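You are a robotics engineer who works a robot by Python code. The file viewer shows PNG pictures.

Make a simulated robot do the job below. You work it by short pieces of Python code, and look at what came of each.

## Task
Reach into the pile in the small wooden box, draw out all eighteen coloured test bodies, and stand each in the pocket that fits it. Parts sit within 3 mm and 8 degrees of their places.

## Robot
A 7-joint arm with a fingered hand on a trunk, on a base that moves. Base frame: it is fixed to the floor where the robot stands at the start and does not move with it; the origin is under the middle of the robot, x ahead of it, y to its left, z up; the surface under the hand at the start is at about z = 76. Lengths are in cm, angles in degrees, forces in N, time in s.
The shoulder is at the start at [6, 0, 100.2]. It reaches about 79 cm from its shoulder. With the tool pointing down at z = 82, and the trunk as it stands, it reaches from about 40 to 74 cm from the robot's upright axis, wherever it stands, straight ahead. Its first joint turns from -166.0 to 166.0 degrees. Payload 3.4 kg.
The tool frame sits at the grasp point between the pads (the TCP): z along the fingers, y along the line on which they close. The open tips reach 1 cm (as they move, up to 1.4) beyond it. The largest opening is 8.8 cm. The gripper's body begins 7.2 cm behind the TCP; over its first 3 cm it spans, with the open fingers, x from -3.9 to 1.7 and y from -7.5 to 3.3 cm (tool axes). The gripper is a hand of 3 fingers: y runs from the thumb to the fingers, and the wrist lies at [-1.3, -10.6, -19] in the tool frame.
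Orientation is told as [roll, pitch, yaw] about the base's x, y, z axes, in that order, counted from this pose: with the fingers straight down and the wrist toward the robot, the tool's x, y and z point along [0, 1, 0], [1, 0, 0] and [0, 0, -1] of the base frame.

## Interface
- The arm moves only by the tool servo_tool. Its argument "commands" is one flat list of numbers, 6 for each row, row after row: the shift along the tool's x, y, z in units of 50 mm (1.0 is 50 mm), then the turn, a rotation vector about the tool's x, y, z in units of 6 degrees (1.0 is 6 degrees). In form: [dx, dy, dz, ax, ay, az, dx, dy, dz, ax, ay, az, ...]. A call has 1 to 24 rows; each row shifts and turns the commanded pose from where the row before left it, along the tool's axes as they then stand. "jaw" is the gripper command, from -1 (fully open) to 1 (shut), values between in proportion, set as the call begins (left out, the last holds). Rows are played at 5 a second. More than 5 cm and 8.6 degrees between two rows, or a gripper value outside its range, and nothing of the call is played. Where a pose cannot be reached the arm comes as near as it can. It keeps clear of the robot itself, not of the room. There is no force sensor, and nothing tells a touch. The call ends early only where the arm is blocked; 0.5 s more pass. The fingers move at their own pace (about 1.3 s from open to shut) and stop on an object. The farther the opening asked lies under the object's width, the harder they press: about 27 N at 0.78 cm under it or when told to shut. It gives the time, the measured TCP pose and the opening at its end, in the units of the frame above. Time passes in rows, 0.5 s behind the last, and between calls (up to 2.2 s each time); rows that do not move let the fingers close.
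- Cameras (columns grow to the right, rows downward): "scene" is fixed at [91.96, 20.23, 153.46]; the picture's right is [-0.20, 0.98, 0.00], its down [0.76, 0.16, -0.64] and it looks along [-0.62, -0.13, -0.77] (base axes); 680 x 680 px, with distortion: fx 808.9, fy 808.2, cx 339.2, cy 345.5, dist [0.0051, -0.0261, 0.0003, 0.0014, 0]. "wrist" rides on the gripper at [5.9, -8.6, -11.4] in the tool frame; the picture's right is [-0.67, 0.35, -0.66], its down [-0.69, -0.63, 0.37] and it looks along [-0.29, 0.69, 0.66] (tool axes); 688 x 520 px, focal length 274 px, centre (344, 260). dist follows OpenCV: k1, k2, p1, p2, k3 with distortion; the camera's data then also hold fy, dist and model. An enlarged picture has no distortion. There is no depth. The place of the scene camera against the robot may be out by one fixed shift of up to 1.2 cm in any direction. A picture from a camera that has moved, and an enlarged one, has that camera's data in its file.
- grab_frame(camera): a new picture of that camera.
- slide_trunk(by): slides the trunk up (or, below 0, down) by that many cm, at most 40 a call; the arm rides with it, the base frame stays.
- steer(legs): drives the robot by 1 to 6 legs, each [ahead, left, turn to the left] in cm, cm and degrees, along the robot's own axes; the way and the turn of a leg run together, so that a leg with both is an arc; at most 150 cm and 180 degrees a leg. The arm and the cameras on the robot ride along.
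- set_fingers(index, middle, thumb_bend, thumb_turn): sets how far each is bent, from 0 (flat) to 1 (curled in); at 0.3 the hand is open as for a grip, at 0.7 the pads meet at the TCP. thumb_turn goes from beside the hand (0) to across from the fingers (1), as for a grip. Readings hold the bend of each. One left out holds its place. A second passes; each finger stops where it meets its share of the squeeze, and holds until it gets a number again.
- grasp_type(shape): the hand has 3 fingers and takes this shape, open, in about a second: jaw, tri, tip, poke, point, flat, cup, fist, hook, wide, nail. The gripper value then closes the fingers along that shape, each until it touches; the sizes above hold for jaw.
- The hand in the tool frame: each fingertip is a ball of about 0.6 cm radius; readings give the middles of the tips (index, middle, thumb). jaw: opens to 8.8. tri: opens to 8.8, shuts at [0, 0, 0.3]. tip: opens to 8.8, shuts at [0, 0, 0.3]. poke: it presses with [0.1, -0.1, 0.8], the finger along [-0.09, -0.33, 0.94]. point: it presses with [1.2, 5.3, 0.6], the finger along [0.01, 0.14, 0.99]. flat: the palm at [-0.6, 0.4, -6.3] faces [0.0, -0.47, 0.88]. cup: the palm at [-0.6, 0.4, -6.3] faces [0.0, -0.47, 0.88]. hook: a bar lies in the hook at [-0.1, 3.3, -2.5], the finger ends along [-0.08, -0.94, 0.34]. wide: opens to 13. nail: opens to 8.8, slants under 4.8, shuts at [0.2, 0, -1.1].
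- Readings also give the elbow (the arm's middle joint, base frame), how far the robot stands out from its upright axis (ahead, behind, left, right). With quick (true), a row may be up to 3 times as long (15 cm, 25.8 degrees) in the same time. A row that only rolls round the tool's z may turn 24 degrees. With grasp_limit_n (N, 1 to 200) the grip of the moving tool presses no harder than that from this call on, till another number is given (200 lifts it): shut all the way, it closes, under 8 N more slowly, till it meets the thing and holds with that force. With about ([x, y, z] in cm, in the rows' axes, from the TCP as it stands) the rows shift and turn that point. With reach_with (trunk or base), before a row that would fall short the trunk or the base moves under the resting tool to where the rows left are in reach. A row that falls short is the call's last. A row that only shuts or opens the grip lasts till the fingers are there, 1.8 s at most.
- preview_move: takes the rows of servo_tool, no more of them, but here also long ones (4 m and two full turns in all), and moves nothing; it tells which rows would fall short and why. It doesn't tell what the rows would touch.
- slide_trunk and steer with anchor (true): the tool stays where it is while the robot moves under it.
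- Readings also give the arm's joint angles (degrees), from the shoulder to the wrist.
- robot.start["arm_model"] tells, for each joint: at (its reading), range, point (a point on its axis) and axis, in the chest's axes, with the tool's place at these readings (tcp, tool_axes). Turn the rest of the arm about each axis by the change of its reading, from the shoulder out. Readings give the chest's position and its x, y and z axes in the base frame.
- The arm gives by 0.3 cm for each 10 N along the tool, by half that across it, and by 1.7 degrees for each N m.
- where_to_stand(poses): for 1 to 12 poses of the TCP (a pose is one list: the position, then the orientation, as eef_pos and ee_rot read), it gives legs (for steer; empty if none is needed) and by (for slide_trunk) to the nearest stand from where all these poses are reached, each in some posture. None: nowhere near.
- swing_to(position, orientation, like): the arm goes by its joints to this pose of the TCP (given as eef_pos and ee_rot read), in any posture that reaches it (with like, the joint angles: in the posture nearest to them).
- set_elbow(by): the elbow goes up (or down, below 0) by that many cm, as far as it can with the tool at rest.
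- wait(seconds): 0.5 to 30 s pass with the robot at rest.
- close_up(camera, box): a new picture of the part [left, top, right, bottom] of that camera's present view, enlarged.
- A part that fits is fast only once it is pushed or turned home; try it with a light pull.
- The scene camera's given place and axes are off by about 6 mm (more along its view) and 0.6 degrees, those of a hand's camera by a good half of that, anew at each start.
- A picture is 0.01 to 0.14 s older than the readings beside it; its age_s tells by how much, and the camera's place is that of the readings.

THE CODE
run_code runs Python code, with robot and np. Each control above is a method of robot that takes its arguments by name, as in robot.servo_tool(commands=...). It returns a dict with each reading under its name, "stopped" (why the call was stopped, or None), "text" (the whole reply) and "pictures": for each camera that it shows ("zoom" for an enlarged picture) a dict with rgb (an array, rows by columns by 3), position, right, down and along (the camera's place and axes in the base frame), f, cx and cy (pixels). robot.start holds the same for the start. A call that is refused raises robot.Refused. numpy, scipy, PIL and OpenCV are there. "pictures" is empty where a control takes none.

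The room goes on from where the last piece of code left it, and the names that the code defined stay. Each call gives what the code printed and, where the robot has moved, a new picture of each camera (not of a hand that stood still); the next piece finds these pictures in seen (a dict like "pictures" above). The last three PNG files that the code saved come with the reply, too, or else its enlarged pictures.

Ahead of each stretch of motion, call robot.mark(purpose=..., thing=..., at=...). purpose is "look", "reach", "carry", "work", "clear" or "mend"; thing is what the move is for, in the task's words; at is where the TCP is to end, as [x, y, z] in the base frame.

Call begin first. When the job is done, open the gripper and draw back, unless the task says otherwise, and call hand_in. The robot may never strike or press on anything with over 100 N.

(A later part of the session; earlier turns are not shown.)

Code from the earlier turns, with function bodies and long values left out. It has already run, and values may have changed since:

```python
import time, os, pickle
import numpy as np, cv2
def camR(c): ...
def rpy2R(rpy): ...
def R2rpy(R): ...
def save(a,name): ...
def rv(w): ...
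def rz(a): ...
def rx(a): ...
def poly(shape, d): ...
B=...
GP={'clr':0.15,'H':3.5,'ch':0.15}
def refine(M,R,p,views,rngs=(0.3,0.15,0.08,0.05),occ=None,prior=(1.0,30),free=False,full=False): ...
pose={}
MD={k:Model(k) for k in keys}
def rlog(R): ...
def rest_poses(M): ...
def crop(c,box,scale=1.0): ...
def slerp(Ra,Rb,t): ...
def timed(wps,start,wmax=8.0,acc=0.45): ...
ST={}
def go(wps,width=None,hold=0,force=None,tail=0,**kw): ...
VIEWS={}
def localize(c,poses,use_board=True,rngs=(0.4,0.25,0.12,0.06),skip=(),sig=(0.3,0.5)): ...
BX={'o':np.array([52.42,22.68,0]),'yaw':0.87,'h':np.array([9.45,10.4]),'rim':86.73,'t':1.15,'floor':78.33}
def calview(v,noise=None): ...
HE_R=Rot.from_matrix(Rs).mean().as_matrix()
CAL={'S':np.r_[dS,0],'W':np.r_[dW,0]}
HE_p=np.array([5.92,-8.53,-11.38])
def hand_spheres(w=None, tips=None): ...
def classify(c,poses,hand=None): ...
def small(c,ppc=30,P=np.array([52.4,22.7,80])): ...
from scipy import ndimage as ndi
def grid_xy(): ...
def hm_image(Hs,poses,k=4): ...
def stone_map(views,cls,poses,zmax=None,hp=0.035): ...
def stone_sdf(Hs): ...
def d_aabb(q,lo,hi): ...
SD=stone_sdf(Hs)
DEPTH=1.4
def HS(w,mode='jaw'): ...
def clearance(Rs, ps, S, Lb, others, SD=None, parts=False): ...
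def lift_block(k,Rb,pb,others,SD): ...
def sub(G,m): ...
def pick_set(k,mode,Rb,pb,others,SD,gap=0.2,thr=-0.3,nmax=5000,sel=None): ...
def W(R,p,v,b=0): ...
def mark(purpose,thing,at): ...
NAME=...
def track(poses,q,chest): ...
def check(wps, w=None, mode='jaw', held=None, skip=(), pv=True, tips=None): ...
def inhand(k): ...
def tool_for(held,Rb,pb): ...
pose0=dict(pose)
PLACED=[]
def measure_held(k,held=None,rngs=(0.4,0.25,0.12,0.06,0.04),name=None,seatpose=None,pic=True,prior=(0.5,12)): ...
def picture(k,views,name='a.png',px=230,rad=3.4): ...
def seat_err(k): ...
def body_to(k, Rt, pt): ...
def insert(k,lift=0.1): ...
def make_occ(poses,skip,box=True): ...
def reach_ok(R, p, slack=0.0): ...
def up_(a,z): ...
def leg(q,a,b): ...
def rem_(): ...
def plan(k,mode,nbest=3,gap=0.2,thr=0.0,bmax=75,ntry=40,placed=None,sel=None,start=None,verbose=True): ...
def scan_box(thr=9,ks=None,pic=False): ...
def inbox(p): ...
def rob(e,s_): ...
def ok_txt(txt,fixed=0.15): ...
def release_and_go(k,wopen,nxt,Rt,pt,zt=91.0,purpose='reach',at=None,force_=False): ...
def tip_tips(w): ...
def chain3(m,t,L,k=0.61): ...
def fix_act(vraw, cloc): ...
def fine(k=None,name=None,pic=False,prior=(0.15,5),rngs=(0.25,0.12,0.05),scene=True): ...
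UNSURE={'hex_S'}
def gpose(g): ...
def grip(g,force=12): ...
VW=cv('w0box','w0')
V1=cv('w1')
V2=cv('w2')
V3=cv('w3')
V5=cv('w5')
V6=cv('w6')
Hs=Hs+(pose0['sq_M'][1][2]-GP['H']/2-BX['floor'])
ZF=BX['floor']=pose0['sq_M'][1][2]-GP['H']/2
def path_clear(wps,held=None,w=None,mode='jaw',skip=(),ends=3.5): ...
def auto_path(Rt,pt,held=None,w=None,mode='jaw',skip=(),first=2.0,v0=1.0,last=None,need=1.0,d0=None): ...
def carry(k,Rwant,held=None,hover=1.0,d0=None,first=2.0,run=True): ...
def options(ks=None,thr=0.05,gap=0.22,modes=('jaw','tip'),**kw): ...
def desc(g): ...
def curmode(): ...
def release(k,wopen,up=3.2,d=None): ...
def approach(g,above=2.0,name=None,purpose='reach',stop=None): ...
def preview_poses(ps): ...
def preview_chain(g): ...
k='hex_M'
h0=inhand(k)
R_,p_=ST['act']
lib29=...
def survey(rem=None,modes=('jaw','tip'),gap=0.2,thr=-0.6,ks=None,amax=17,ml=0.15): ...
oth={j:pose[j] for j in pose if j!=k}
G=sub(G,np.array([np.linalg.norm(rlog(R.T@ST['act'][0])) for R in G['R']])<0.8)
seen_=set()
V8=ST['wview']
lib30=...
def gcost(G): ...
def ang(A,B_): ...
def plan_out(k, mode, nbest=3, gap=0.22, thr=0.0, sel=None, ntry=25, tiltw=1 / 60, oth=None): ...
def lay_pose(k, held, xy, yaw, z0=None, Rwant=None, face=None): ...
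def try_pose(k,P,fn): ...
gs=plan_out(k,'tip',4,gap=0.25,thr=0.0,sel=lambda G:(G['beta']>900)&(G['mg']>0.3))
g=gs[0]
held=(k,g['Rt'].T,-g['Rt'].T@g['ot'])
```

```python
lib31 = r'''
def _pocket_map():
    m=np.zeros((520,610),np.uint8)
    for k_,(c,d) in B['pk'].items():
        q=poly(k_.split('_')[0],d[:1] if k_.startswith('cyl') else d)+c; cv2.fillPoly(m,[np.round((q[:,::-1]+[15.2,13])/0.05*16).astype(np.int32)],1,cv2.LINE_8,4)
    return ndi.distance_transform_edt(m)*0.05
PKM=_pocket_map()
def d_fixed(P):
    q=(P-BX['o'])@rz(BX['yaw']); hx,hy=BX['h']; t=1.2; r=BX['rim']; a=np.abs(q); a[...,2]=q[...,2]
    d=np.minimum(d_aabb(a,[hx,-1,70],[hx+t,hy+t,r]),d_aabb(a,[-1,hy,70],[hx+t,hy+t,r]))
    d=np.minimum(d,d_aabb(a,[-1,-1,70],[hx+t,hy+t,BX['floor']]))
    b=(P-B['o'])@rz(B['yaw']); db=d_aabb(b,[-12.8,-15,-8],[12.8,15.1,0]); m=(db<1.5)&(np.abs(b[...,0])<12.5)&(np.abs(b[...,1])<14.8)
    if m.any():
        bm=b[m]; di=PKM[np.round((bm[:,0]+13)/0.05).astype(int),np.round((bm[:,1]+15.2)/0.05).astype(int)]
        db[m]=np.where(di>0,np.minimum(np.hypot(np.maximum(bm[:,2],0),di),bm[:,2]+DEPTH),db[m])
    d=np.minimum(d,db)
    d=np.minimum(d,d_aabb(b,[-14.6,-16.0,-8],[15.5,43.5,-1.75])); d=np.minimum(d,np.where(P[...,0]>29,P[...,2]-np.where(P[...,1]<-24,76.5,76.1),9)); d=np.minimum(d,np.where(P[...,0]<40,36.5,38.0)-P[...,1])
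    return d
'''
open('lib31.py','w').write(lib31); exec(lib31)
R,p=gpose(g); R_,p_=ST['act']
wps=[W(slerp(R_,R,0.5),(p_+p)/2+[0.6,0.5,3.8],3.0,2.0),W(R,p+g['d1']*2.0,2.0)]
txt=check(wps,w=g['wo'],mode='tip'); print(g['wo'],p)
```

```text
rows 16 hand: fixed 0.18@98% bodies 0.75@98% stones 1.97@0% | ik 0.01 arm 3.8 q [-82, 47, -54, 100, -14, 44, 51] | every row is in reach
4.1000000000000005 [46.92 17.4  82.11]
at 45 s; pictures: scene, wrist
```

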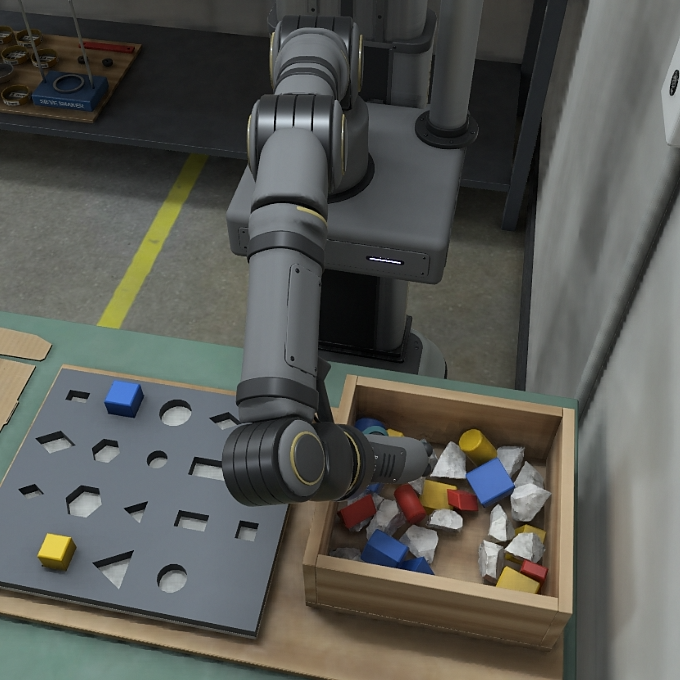

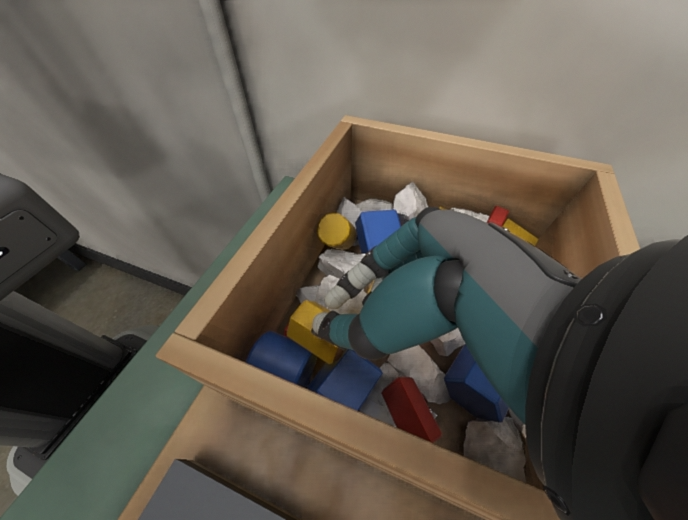

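```python
mark('mend',NAME[k],p); go(wps,width=g['wo']); fine(k,'w9',pic=True,prior=(0.3,8)); print(ST['r']['fingertips'])
R,p=gpose(g); oth={j:pose[j] for j in pose if j!=k}; print(clearance(R[None],p[None],*HS(g['wo'],'tip'),oth,SD,parts=True))
```

```text
16 rows t 48.6  at [46.89 17.35 84.29] [-30.4, 0.2, -10.5] w 3.85 | act-cmd [ 0.2  -0.01  0.02] [-0.13 -0.11 -0.03] q [-84, 50, -57, 100, -9, 44, 48] chest 100.16
cam {'n': 523, 'inl': 0.87, 'rot': array([ 0.12, -0.02,  0.22]), 'sh': array([0.02, 0.02, 0.02])}
hex_M moved [ 0.02 -0.01  0.02] [ 1.3 -0.  -0.2] {'inl': [0.55, 0.45], 'med': 0.0055}
[[-0.03, 2.61, 0.32], [-0.86, -0.28, -3.96], [0.04, -2.66, 0.28]]
[[0.14 0.63 0.9 ]]
at 49 s; pictures: scene, wrist, a.png
```

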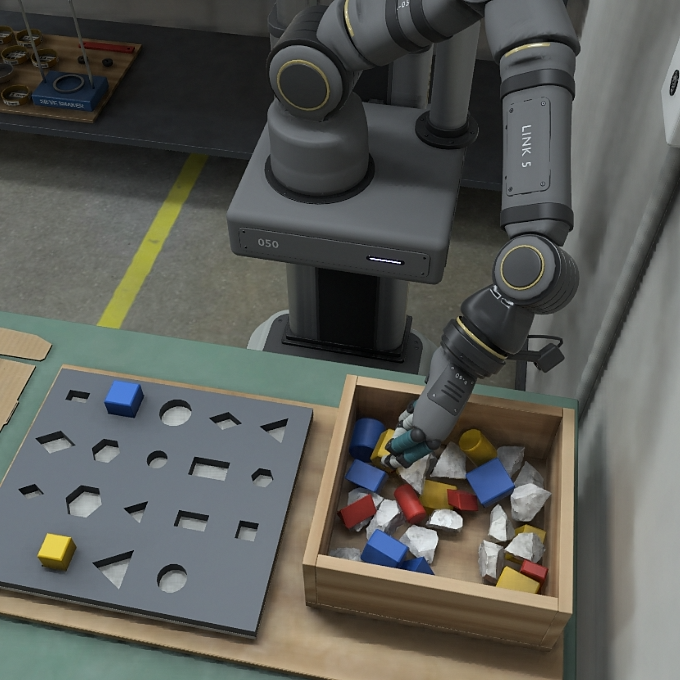

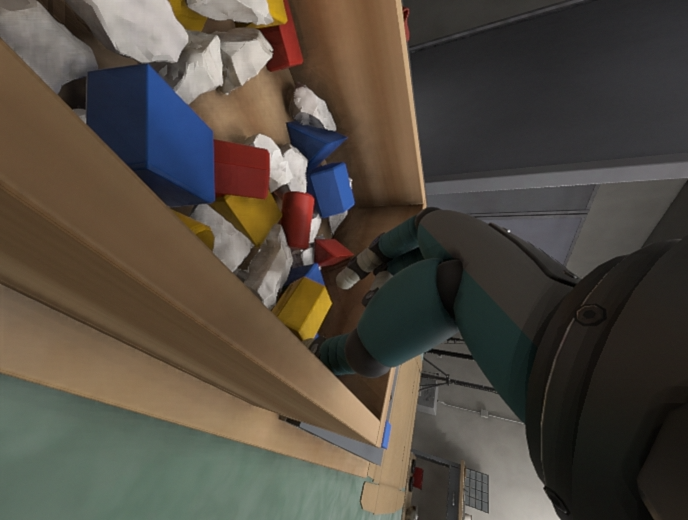

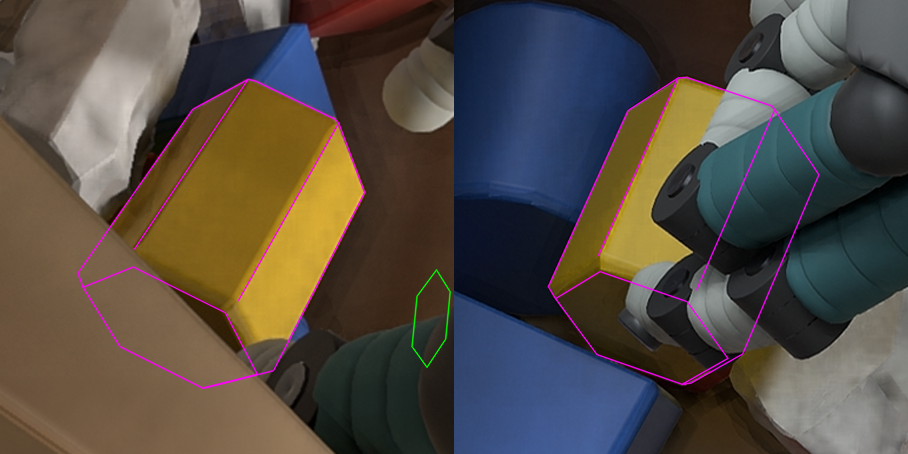

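```python
r=grip(g,10); assert r['width']>2.6
fine(k,prior=(0.2,6)); held=inhand(k)
P=lay_pose(k,held,np.array((54.7,-16.4)),0.7,Rwant=rpy2R([20,0,0])); T=tool_for(held,*P); print(R2rpy(T[0]))
wps=auto_path(T[0],T[1]+[0,0,0.8],held,last=1.5); txt=check(wps,held=held); assert ok_txt(txt,0.0)
mark('carry',NAME[k],T[1]); r=go(wps); measure_held(k,held); print(pose[k][1]-P[1],np.degrees(rlog(pose[k][0]@P[0].T)))
```

```text
room [0.14 0.63 0.9 ]
3 rows t 49.7  at [46.92 17.43 82.05] [-28.9, 0.3, -11.2] w 3.85 | act-cmd [ 0.2   0.06 -0.07] [-0.01 -0.18 -0.1 ] q [-83, 52, -55, 100, -8, 41, 50] chest 100.16
reached [-0.03  0.05 -0.11]
1 rows t 51.0  at [46.91 17.45 82.05] [-28.9, 0.3, -11.2] w 3.09 | act-cmd [ 0.19  0.08 -0.07] [-0.   -0.18 -0.07] q [-83, 52, -55, 100, -8, 41, 50] chest 100.16
planned 3.61 [[0.12, 2.08, 0.25], [-0.7, -0.38, -4.56], [-0.01, -2.1, 0.22]] [0.56, 0.97, 0.56, 1.0]
cam {'n': 326, 'inl': 0.86, 'rot': array([ 0.  ,  0.07, -0.  ]), 'sh': array([-0.04, -0.06, -0.04])}
hex_M moved [-0.08  0.08  0.05] [-2.   0.7  1.7] {'inl': [0.33, 0.45], 'med': 0.0033}
[32.07  1.52 -0.54]
path height 91 room 0.70
rows 13 hand: fixed 0.09@0% bodies 0.44@0% stones 0.55@0% | body (after 4 cm): [1.05 4.85 9.  ] | ik 0.02 arm 3.9 q [27, 47, -12, 84, 70, 56, -68] | every row is in reach
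13 rows t 55.0  at [ 54.96 -16.26  81.86] [32.2, 1.9, -0.6] w 3.0 | act-cmd [ 0.37  0.16 -0.42] [ 0.25  0.3  -0.09] q [22, 49, -19, 83, 74, 59, -68] chest 100.3
cam {'n': 287, 'inl': 0.75, 'rot': array([-0.09, -0.03, -0.08]), 'sh': array([-0.06, -0.03,  0.1 ])} body {'inl': [0.58, 0.67], 'med': 0.0067}
[0.13 0.14 0.53] [ 1.84  1.22 -2.04]
at 55 s; pictures: scene, wrist, a.png
```

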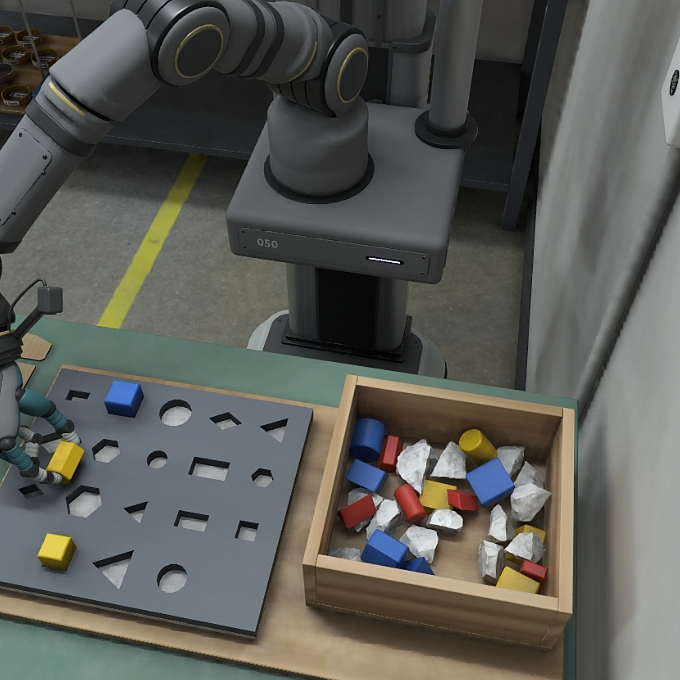

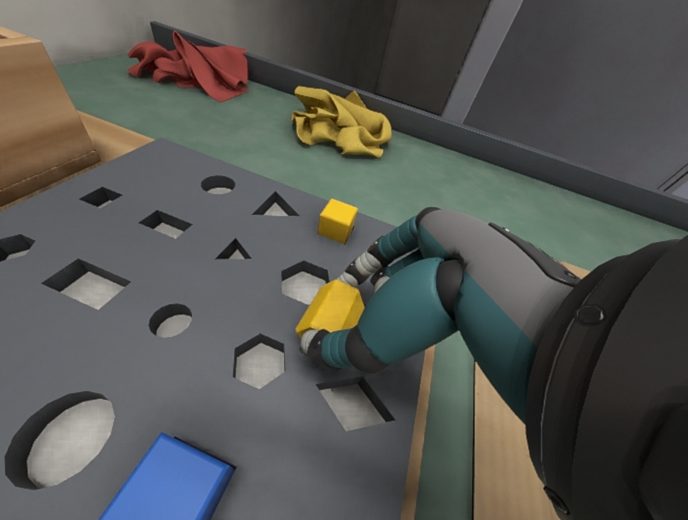

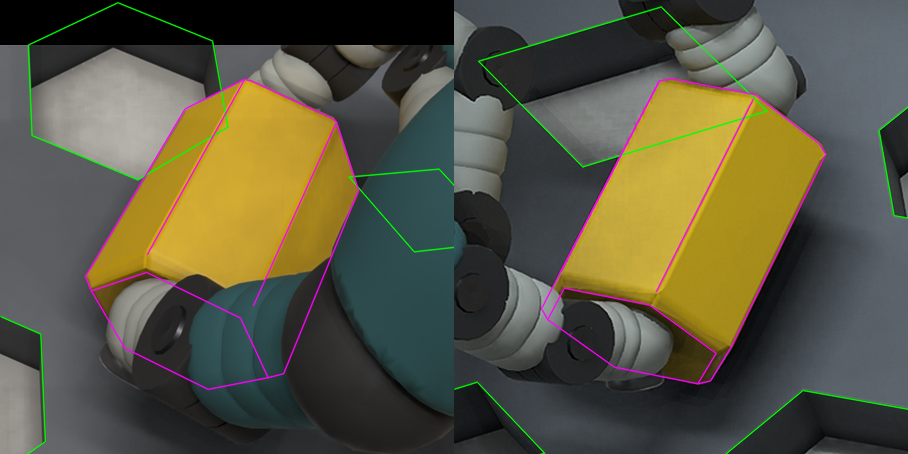

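```python
held=inhand(k); best=[]
for xy in [(54.7,-16.4),(56.2,-15.9),(56.8,-15.9),(53.2,-15.6),(52.6,-15.6),(52.8,-16.9)]:
    P=lay_pose(k,held,np.array(xy),0.7,Rwant=ST['act'][0]); T=tool_for(held,*P)
    o=try_pose(k,P,lambda:plan(k,'tip',nbest=2,gap=0.25,thr=0.0,start=(ST['q'],T),verbose=False,ntry=10))
    for x in o: print(xy,end=' '); desc(x)
```

```text
(54.7, -16.4) hex_M tip cost 1.63 cl 0.02 al 0 cv 0 mg 1.25/0.31 beta -40 h 1.40 w 2.63 lift 0.1 pick [ 50 -30 -89] place [-40   0 -59]
(54.7, -16.4) hex_M tip cost 1.70 cl 0.02 al 0 cv 0 mg 0.90/0.31 beta -40 h 1.05 w 2.63 lift 0.1 pick [ 50 -30 -89] place [-40   0   1]
(56.2, -15.9) hex_M tip cost 0.92 cl 0.38 al 1 cv 1 mg 0.90/0.46 beta 70 h 1.05 w 2.63 lift 0.1 pick [-20 -30 -89] place [70  0  1]
(56.2, -15.9) hex_M tip cost 1.63 cl 0.02 al 0 cv 0 mg 1.25/0.31 beta -40 h 1.40 w 2.63 lift 0.1 pick [ 50 -30 -89] place [-40   0 -59]
(56.8, -15.9) hex_M tip cost 0.90 cl 0.57 al 1 cv 0 mg 0.60/0.75 beta 75 h 0.75 w 2.63 lift 0.1 pick [-15 -30 -89] place [75  0  1]
(56.8, -15.9) hex_M tip cost 1.14 cl 0.06 al 1 cv 1 mg 1.65/0.46 beta -40 h 1.80 w 2.63 lift 0.5 pick [ 50 -30 -89] place [-40   0 -59]
(53.2, -15.6) hex_M tip cost -0.18 cl 0.42 al 1 cv 1 mg 0.60/0.46 beta -50 h 0.75 w 2.63 lift 0.1 pick [ 40 -30 -89] place [-50   0 -59]
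(53.2, -15.6) hex_M tip cost -0.11 cl 0.42 al 1 cv 1 mg 0.60/0.46 beta -50 h 0.75 w 2.63 lift 0.1 pick [ 40 -30 -89] place [-50   0   1]
(52.6, -15.6) hex_M tip cost -0.10 cl 0.38 al 1 cv 1 mg 1.25/0.46 beta -50 h 1.40 w 2.63 lift 0.1 pick [ 40 -30 -89] place [-50   0 -59]
(52.6, -15.6) hex_M tip cost -0.03 cl 0.38 al 1 cv 1 mg 1.25/0.46 beta -50 h 1.40 w 2.63 lift 0.1 pick [ 40 -30 -89] place [-50   0   1]
(52.8, -16.9) hex_M tip cost 0.09 cl 0.32 al 1 cv 1 mg 0.90/0.46 beta 45 h 1.05 w 2.63 lift 0.1 pick [-45 -30  91] place [45  0  1]
(52.8, -16.9) hex_M tip cost 0.20 cl 0.29 al 1 cv 1 mg 0.90/0.46 beta -45 h 1.05 w 2.63 lift 0.1 pick [ 45  30 -89] place [-45   0 -59]
at 55 s; pictures: none, as the robot has not moved
```

```python
P=lay_pose(k,held,np.array((53.1,-15.65)),0.7,Rwant=ST['act'][0])
mark('carry',NAME[k],tool_for(held,*P)[1]); go([(*body_to(k,P[0],P[1]+[0,0,0.4]),1.0,0.2),(*body_to(k,P[0],P[1]+[0,0,0.0]),0.5)])
pose[k]=P
gs=plan(k,'tip',nbest=3,gap=0.25,thr=0.1); g=gs[0]
release(k,4.3,up=2.5)
fine(k,prior=(0.3,6),pic=True)
```

```text
3 rows t 56.2  at [ 53.03 -15.68  81.5 ] [30.2, 0.5, 1.4] w 2.97 | act-cmd [ 0.19  0.1  -0.25] [-0.04  0.22  0.02] q [22, 46, -18, 90, 75, 58, -75] chest 100.3
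hex_M tip cost -0.16 cl 0.39 al 1 mg 0.60/0.46 beta -50 h 0.75 w 2.63 lift 0.1 pick [ 40 -30 -89] place [-50   0 -59] turn 93 90 lim 2 5
hex_M tip cost -0.08 cl 0.39 al 1 mg 0.60/0.46 beta -50 h 0.75 w 2.63 lift 0.1 pick [ 40 -30 -89] place [-50   0   1] turn 93 104 lim 2 5
hex_M tip cost 0.23 cl 0.33 al 11 mg 0.60/0.51 beta -40 h 0.75 w 2.66 lift 0.1 pick [ 50 -22 -89] place [-40   0 -67] turn 91 90 lim 2 9
rows 2 hand: fixed 1.38@0% bodies 2.50@0% stones 9.00@0% | ik 0.01 arm 3.9 q [21, 42, -19, 90, 73, 59, -72]
4 rows t 58.4  at [ 52.97 -15.71  84.08] [30.2, 0.6, 1.4] w 4.24 | act-cmd [ 0.12  0.07 -0.17] [-0.15  0.29  0.03] q [22, 43, -19, 90, 73, 59, -72] chest 100.3
cam {'n': 349, 'inl': 0.82, 'rot': array([ 0.03, -0.09, -0.1 ]), 'sh': array([ 0.02, -0.12, -0.12])}
hex_M moved [-0.15 -0.09  0.01] [-0.6 -0.5  0.5] {'inl': [0.55, 0.67], 'med': 0.0064}
at 58 s; pictures: scene, wrist, a.png
```

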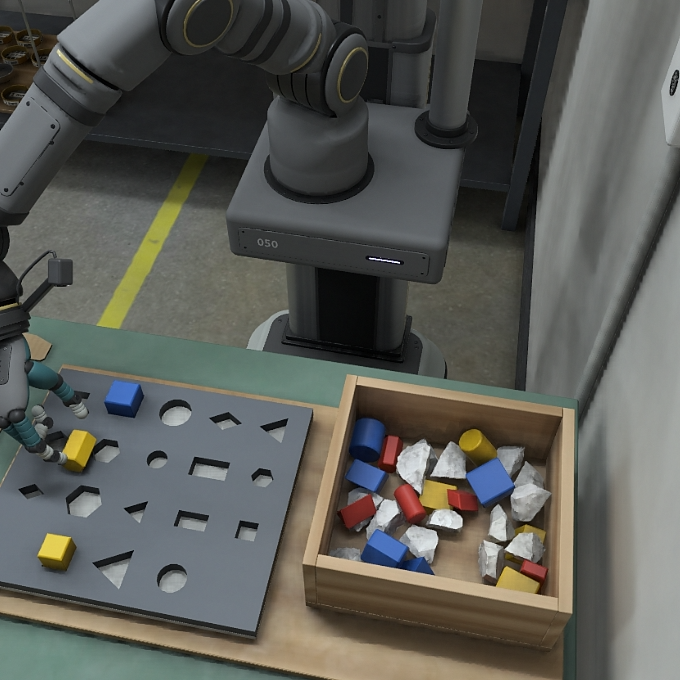

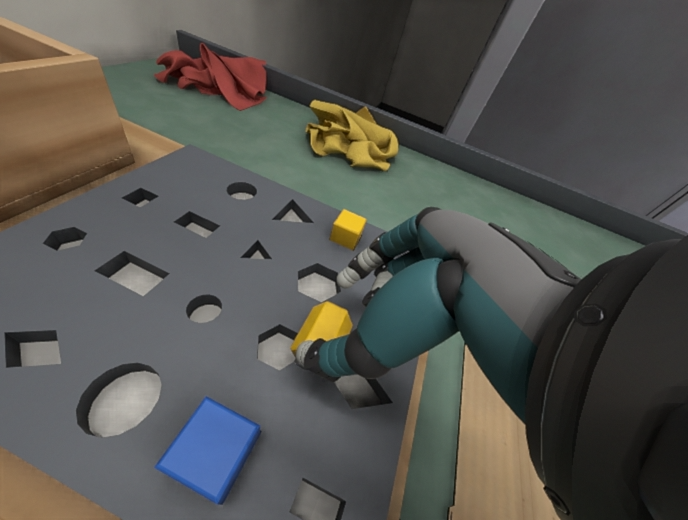

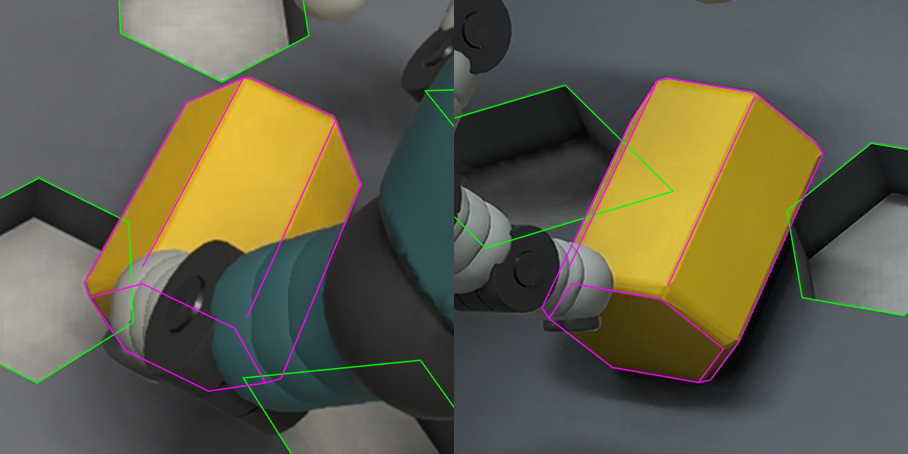

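```python
src=open('lib26.py').read()
src=src.replace("    for zt in (88,89.5,91,92.5,94,96,98):\n","""    if not inbox(p_) and not inbox(pt) and np.linalg.norm((pt-p_)[:2])<14:
        for dz in (0.5,1.5,3,4.5,6):
            wps=[W(R_,p_+first*(np.array([0,0,1.]) if d0 is None else d0),v0,0.8)] if first>0 else []
            wps+=[W(slerp(R_,Rt,0.55),np.r_[((p_+pt)/2)[:2],max(p_[2]+first,pt[2])+dz],4.0,6),W(Rt,pt+[0,0,0.7],3.0,1.0),W(Rt,pt,1.5)]
            c=path_clear(wps,held,w,mode,skip,ends=0.0); c0=min(path_clear([W(R_,p_+[0,0,0.01],1)],held,w,mode,skip,ends=-1),0.6)
            c=path_clear(wps,held,w,mode,skip,ends=0.6)
            if c>0.5: print('low path',dz,'room %.2f'%c); return wps
    for zt in (88,89.5,91,92.5,94,96,98):
""")
open('lib26.py','w').write(src); exec(src)
gs=plan(k,'tip',nbest=4,gap=0.25,thr=0.1)
ok=[preview_chain(g) for g in gs]
```

```text
hex_M tip cost -0.09 cl 0.38 al 1 mg 0.60/0.46 beta -50 h 0.75 w 2.63 lift 0.1 pick [ 41 -31 -89] place [-50   0 -59] turn 92 90 lim 2 5
hex_M tip cost -0.02 cl 0.38 al 1 mg 0.60/0.46 beta -50 h 0.75 w 2.63 lift 0.1 pick [ 41 -31 -89] place [-50   0   1] turn 92 104 lim 2 5
hex_M tip cost 0.36 cl 0.41 al 11 mg 0.90/0.36 beta -40 h 1.05 w 2.66 lift 0.1 pick [ 51 -23 -89] place [-40   0 -67] turn 91 90 lim 2 9
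hex_M tip cost 0.43 cl 0.41 al 11 mg 0.90/0.36 beta -40 h 1.05 w 2.66 lift 0.1 pick [ 51 -23 -89] place [-40   0  -7] turn 91 104 lim 2 9
chain: every row is in reach
chain: every row is in reach
chain: every row is in reach
chain: every row is in reach
at 58 s; pictures: scene, wrist
```

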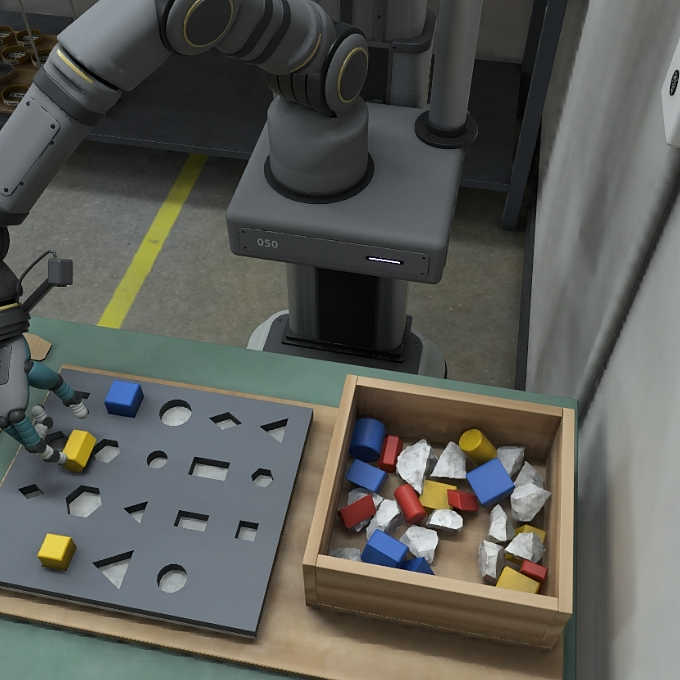

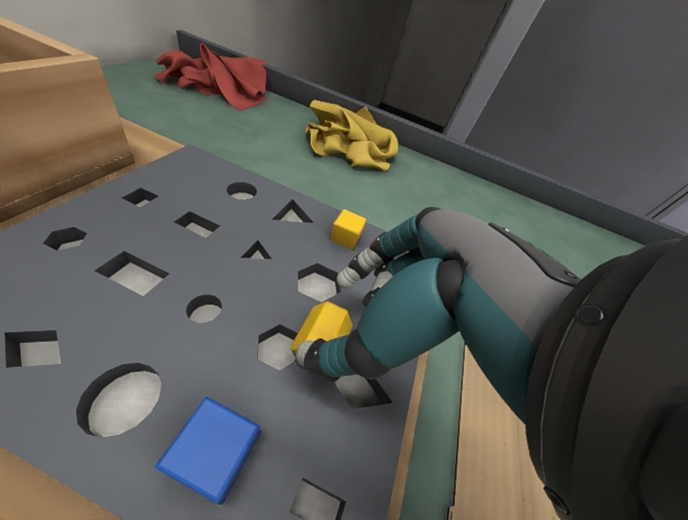

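```python
g=gs[0]; approach(g); fine(k,prior=(0.15,4)); r=grip(g,10); fine(k,pic=True,prior=(0.2,8))
```

```text
low path 0.5 room 1.27
rows 14 hand: fixed 1.98@98% bodies 1.23@0% stones 9.00@0% | ik 0.02 arm 3.9 q [-71, 93, -71, 123, 162, -4, -23] | every row is in reach
14 rows t 62.9  at [ 51.73 -14.41  83.  ] [40.9, -30.3, -89.1] w 3.11 | act-cmd [ 0.17  0.04 -0.02] [ 0.25 -0.05  0.07] q [-71, 93, -71, 122, 164, -3, -25] chest 100.33
cam {'n': 194, 'inl': 0.92, 'rot': array([-0.02, -0.12, -0.  ]), 'sh': array([-0.13,  0.08, -0.15])}
hex_M moved [ 0.    0.   -0.01] [ 0.7 -0.2  0.4] {'inl': [0.46, 0.78], 'med': 0.0044}
room [0.4 1.  9. ]
3 rows t 64.1  at [ 51.89 -15.51  80.98] [40.9, -30.3, -89.1] w 3.11 | act-cmd [ 0.22  0.13 -0.19] [-0.01 -0.32 -0.25] q [-69, 98, -69, 120, 165, -2, -22] chest 100.33
reached [ 0.17  0.02 -0.02]
1 rows t 65.2  at [ 51.89 -15.54  80.99] [40.9, -30.3, -89.1] w 2.29 | act-cmd [ 0.22  0.1  -0.19] [-0.03 -0.31 -0.24] q [-68, 98, -69, 120, 165, -2, -22] chest 100.33
planned 2.63 [[0.09, 1.8, 0.28], [-0.71, -0.27, -4.28], [-0.05, -1.6, 0.18]] [0.59, 0.96, 0.6, 1.0]
cam {'n': 177, 'inl': 0.97, 'rot': array([-0.08, -0.04,  0.03]), 'sh': array([-0.12, -0.07, -0.02])}
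hex_M moved [ 0.01 -0.09  0.05] [1.  1.8 1.4] {'inl': [0.51, 0.66], 'med': 0.0048}
at 65 s; pictures: scene, wrist, a.png
```

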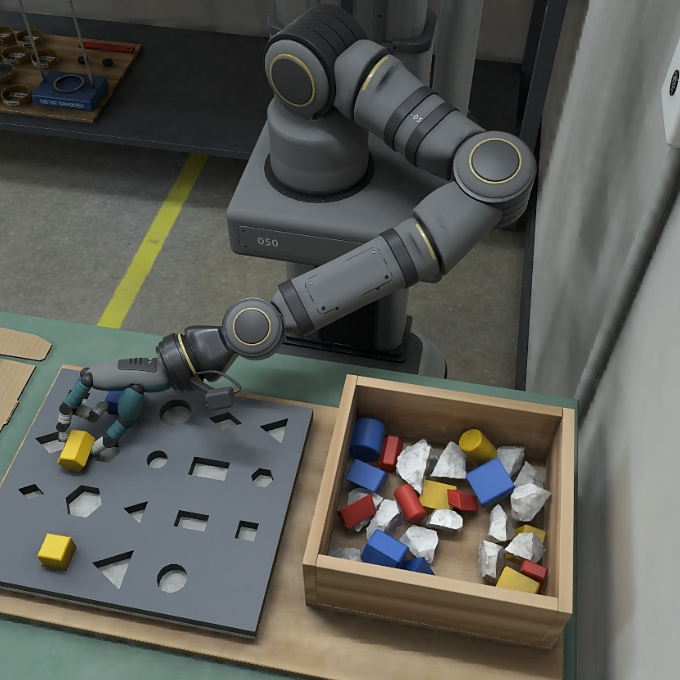

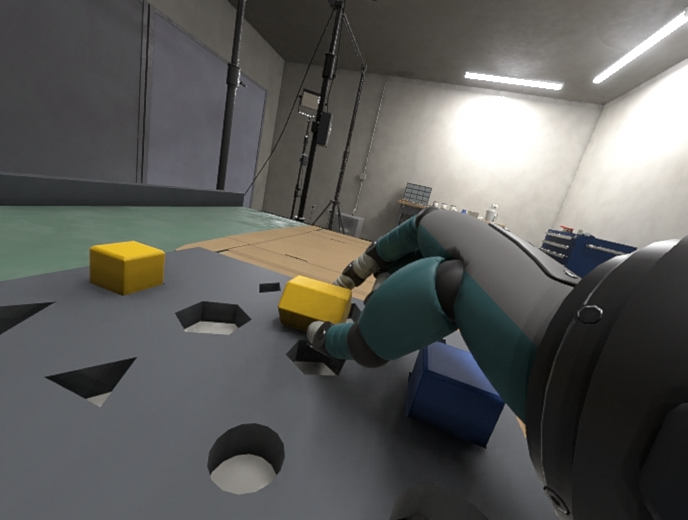

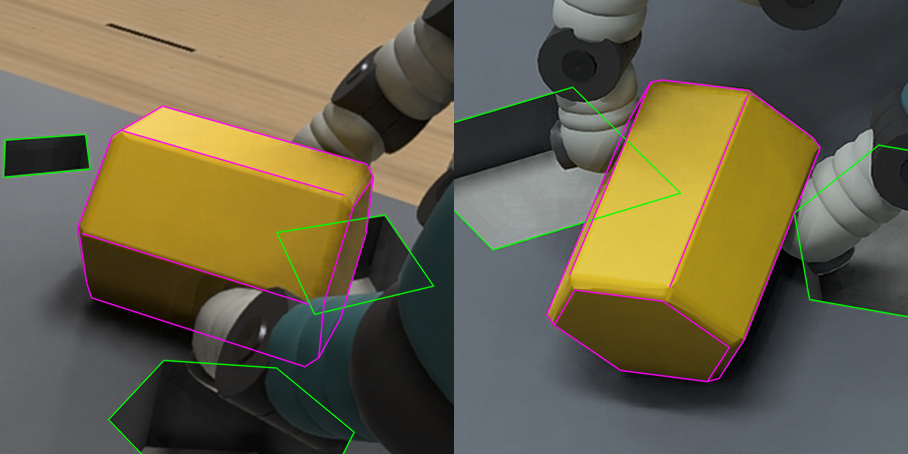

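```python
print(ST['r']['elbow']); held=inhand(k)
for yw in (-59,1,61):
    wps=carry(k,rpy2R([-50,0,yw]),held,run=False)
    Q,_,_=track(timed(wps,ST['cmd']),ST['q'],ST['chest']); print(Q[::3].round().astype(int).tolist())
```

```text
[18.43, 22.58, 95.7]
low path 0.5 room 1.10
rows 15 hand: fixed 0.31@0% bodies 0.96@0% stones 9.00@0% | ik 0.02 arm 3.9 q [-24, 64, -36, 66, 153, -74, -126] | every row is in reach
[[-69, 96, -70, 121, 162, -1, -21], [-63, 77, -71, 119, 156, -7, -44], [-52, 58, -62, 109, 151, -26, -73], [-38, 53, -48, 93, 151, -48, -98], [-27, 60, -38, 73, 153, -69, -120]]
low path 0.5 room 1.10
rows 16 hand: fixed 0.31@0% bodies 0.96@0% stones 9.00@0% | ik 0.03 arm 4.2 q [-67, 86, -81, 122, 118, 24, -92] | every row is in reach
[[-69, 96, -71, 121, 162, -1, -21], [-69, 95, -74, 124, 158, 5, -36], [-69, 94, -77, 126, 152, 13, -55], [-69, 91, -80, 126, 142, 19, -72], [-68, 87, -81, 124, 128, 22, -86], [-67, 86, -81, 122, 118, 24, -92]]
low path 0.5 room 1.03
rows 21 hand: fixed 0.31@0% bodies 0.96@0% stones 9.00@0% | ik 7.62 arm 3.9 q [-37, 80, -79, 124, 145, 95, -170] | every row is in reach
[[-69, 96, -71, 121, 162, -1, -21], [-74, 110, -73, 126, 162, 10, -22], [-76, 116, -77, 130, 162, 22, -37], [-71, 116, -83, 133, 162, 41, -61], [-19, 47, -47, 132, 162, 77, -170], [-32, 61, -63, 131, 156, 84, -170], [-36, 74, -76, 126, 146, 92, -170]]
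at 65 s; pictures: scene, wrist
```

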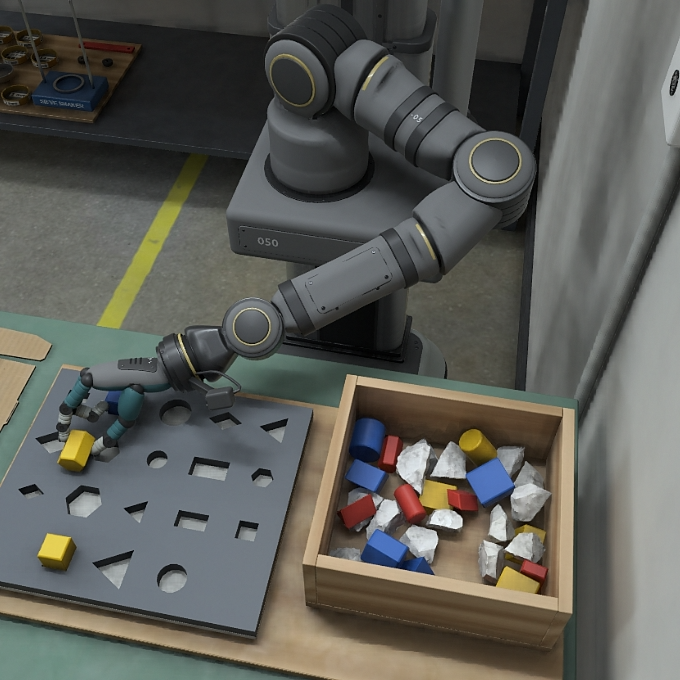

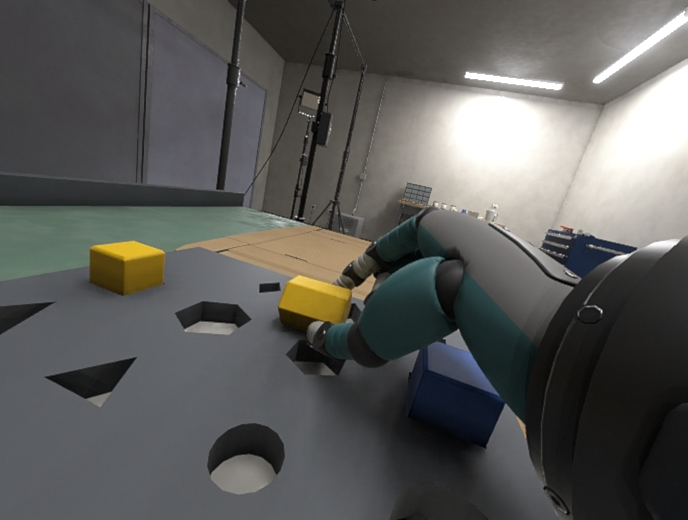

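```python
carry(k,rpy2R([-50,0,1]),held);
```

```text
low path 0.5 room 1.10
rows 16 hand: fixed 0.31@0% bodies 0.96@0% stones 9.00@0% | ik 0.03 arm 4.2 q [-67, 86, -81, 122, 118, 24, -92] | every row is in reach
16 rows t 69.0  at [ 51.49 -13.04  83.48] [-49.0, -2.4, 2.4] w 2.34 | act-cmd [0.11 0.02 0.01] [ 0.03 -0.2   0.11] q [-69, 103, -88, 122, 118, 36, -79] chest 100.43
[[0.04, 1.71, 0.38], [-0.73, -0.31, -4.89], [-0.03, -1.67, 0.15]]
cam {'n': 275, 'inl': 0.92, 'rot': array([-0.06, -0.06, -0.18]), 'sh': array([ 0.08,  0.04, -0.12])} body {'inl': [0.51, 0.21], 'med': 0.0057}
off seat [array([-0.  ,  0.07,  2.55]), array([ 1.  , -0.17, -0.75])]
at 69 s; pictures: scene, wrist, a.png
```

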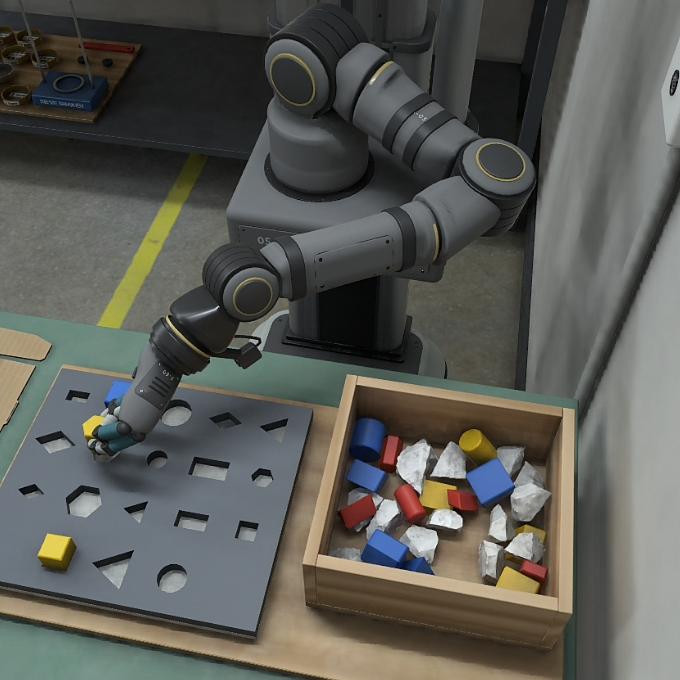

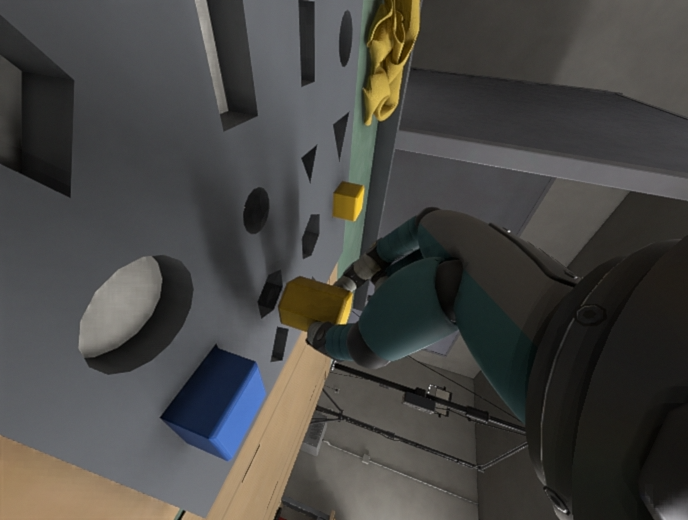

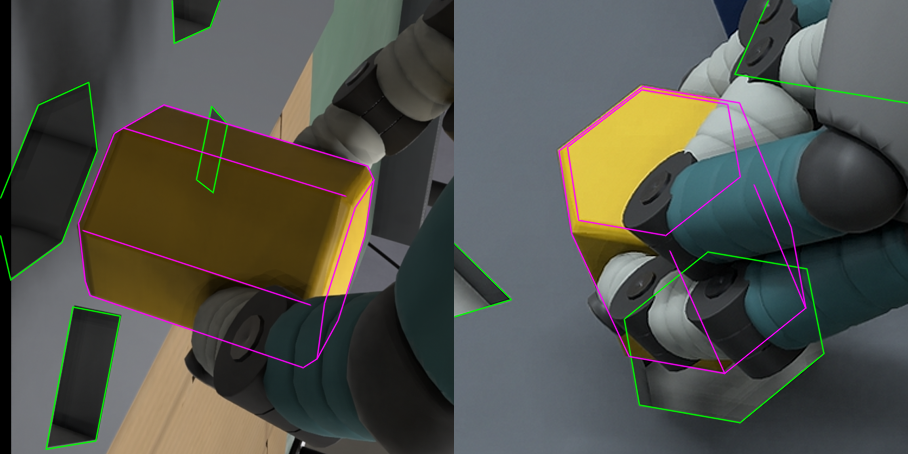

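```python
lib32 = r'''
def seat_it(k,lift=0.1):
    Rs,ps,e,w=seat_err(k); T=tool_for(inhand(k),Rs,ps+[0,0,lift]); S,Lb=hand_spheres(tips=ST['r']['fingertips'])
    c=clearance(T[0][None],T[1][None],S,Lb,{j:pose[j] for j in pose if j!=k},None,parts=True)[0]; print('room at the seat',c.round(2)); assert c.min()>-0.02
    held=insert(k,lift); measure_held(k,held,pic=False); e=seat_err(k); print('left',e[2].round(2),e[3].round(1))
    if e[2][2]<lift+0.35 and np.abs(e[3]).max()<6: PLACED.append(k); pose[k]=e[:2]; print('IN',len(PLACED))
    else: picture(k,ST['views']); raise RuntimeError('not in')
def dump():
    pickle.dump(dict(pose=pose,PLACED=PLACED,B=B,BX=BX,CAL=CAL,GP=GP,Hs=Hs,HE_R=HE_R,HE_p=HE_p,cmd=ST['cmd']),open('state.pkl','wb'))
'''
open('lib32.py','w').write(lib32); exec(lib32)
seat_it(k); dump(); scan_box(pic=True)
```

```text
room at the seat [0.94 1.08 9.  ]
error before [-0.    0.07  2.55] [ 1.  -0.2 -0.8]
5 rows t 70.5  at [ 51.48 -13.08  80.91] [-50.0, -2.0, 3.2] w 2.35 | act-cmd [ 0.09  0.03 -0.12] [ 0.01 -0.15  0.2 ] q [-69, 103, -83, 121, 123, 32, -83] chest 100.4
cam {'n': 269, 'inl': 0.88, 'rot': array([-0.07, -0.02, -0.19]), 'sh': array([ 0.11,  0.08, -0.05])} body {'inl': [0.3, 0.23], 'med': 0.0056}
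left [0.01 0.04 0.03] [-0.4  0.1 -0.2]
IN 3
moved: [('tri_L', 0.03), ('cyl_L', 0.04), ('sq_S', 'hidden?'), ('hex_S', 0.04)]
at 70 s; pictures: scene, wrist, b.png
```

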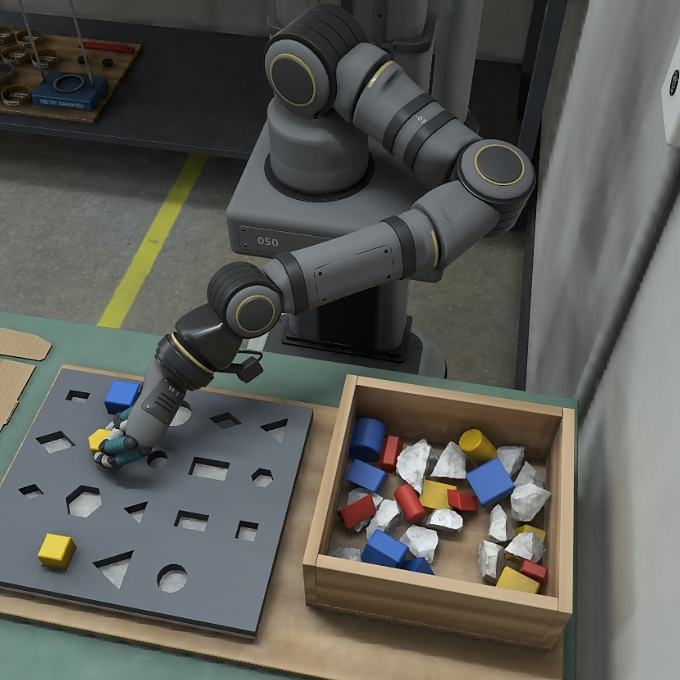

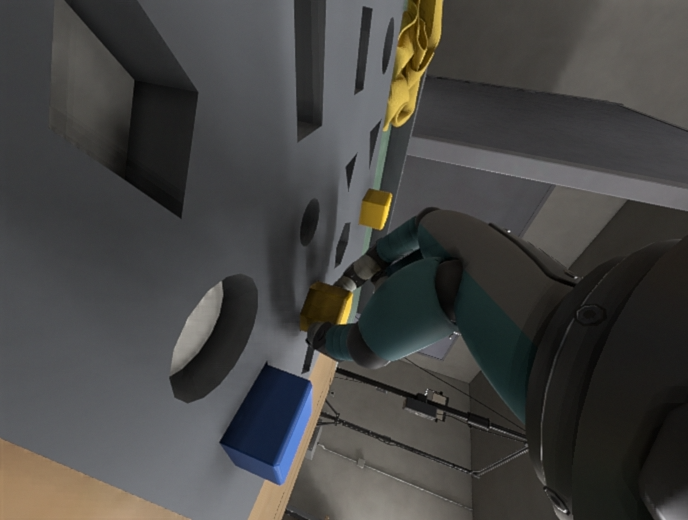

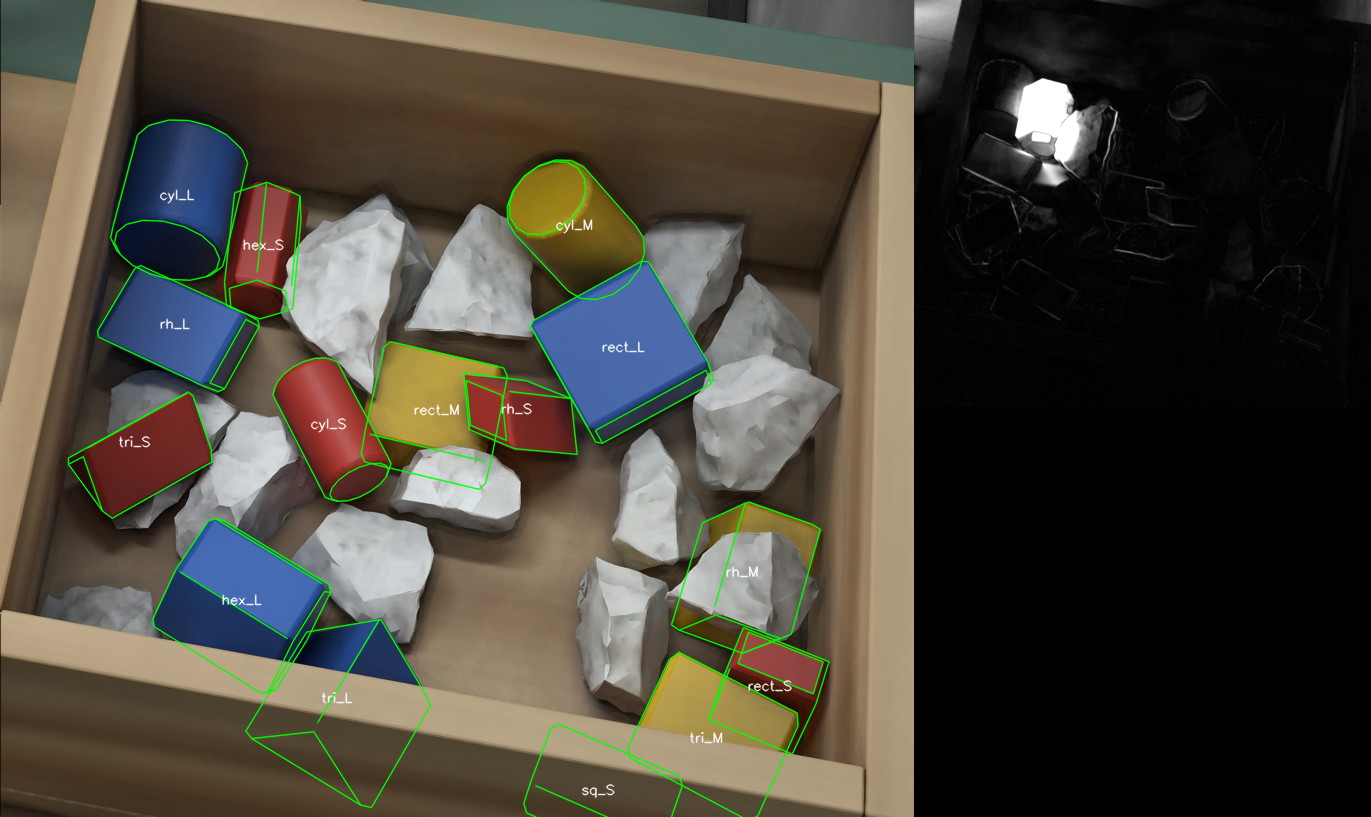

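```python
lib33 = r'''
SVIEWS=globals().get('SVIEWS',[])
def add_sview(c,poses,hand=None,tag=''):
    cs=small(c); cs.pop('F',None); ps={j:v for j,v in poses.items() if inbox(v[1])}; SVIEWS.append((tag,cs,classify(cs,ps,hand)))
def small(c,ppc=30,P=np.array([52.4,22.7,80])):
    sc=min(1,ppc/(c['f']/np.linalg.norm(c['position']-P))); return crop(c,(0,0,c['rgb'].shape[1],c['rgb'].shape[0]),sc)
def remap(tags=None,zmax=None,pic=True):
    global Hs,SD
    vs=[v for v in SVIEWS if tags is None or v[0] in tags]
    if zmax is None: zmax=np.full(grid_xy().shape[:2],82.9)
    Hs=stone_map([v[1] for v in vs],[v[2] for v in vs],pose,zmax); SD=stone_sdf(Hs)
    if pic: save(hm_image(Hs,{j:pose[j] for j in rem_() if inbox(pose[j][1])}),'c.png')
def handof(c):
    R=camR(c)@rv(-CAL['W'][:3])@HE_R.T; Rn=camR(c)@rv(-CAL['W'][:3]); return R,c['position']-Rn@CAL['W'][3:6]-R@HE_p,c['state']['fingertips']
'''
open('lib33.py','w').write(lib33); exec(lib33)
c=ST['boxview']
best=[]
for dx in (-0.3,0,0.3):
    for a in (-8,0,8):
        R,p,info=refine(MD['hex_S'],rz(a)@rest_poses(MD['hex_S'])[1][0],np.array([45.7+dx,16.8,ZF+0.98]),[c,VW,V1],occ=make_occ({j:pose[j] for j in rem_()},'hex_S'),rngs=(0.3,0.15,0.05),prior=(0.3,15)); best.append((sum(info['inl']),R,p,info))
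best.sort(key=lambda b:-b[0]); print(best[0][1].round(2),best[0][2:]); pose['hex_S']=best[0][1:3]; UNSURE.clear()
for j in ('cyl_L','rh_L'):
    R,p,info=refine(MD[j],*pose[j],[c],occ=make_occ(pose,j),prior=(0.05,5),rngs=(0.2,0.1,0.05)); print(j,p-pose[j][1],info); pose[j]=(R,p)
full=dict(pose0); full.update({j:pose[j] for j in ('hex_S','rect_M','tri_L','rh_M','sq_S')})
SVIEWS.clear()
for tag,cc,ex in (('w0',VW,()),('w1',V1,()),('w2',V2,()),('w3',V3,()),('w5',V5,('sq_M',)),('w6',V6,('sq_M',))):
    add_sview(cc,{j:v for j,v in full.items() if j not in ex},handof(cc),tag)
V7=localize(calview(VIEWS['w7']),{j:pose[j] for j in rem_()},sig=(0.1,0.15))[0]
add_sview(V7,{j:v for j,v in full.items() if j not in ('sq_M','sq_L')},handof(V7),'w7')
add_sview(c,pose,None,'s')
t0=time.time(); remap(); print(time.time()-t0)
```

```text
[[-0.01  0.    1.  ]
 [-0.87  0.49 -0.01]
 [-0.49 -0.87  0.  ]] (array([45.84, 16.72, 79.35]), {'inl': [0.64, 0.0, 0.0], 'med': 0.0043})
cyl_L [-0.02 -0.03  0.01] {'inl': [0.76], 'med': 0.0049}
rh_L [ 0.03 -0.02 -0.01] {'inl': [0.69], 'med': 0.0052}
10.108337879180908
at 70 s; pictures: c.png
```

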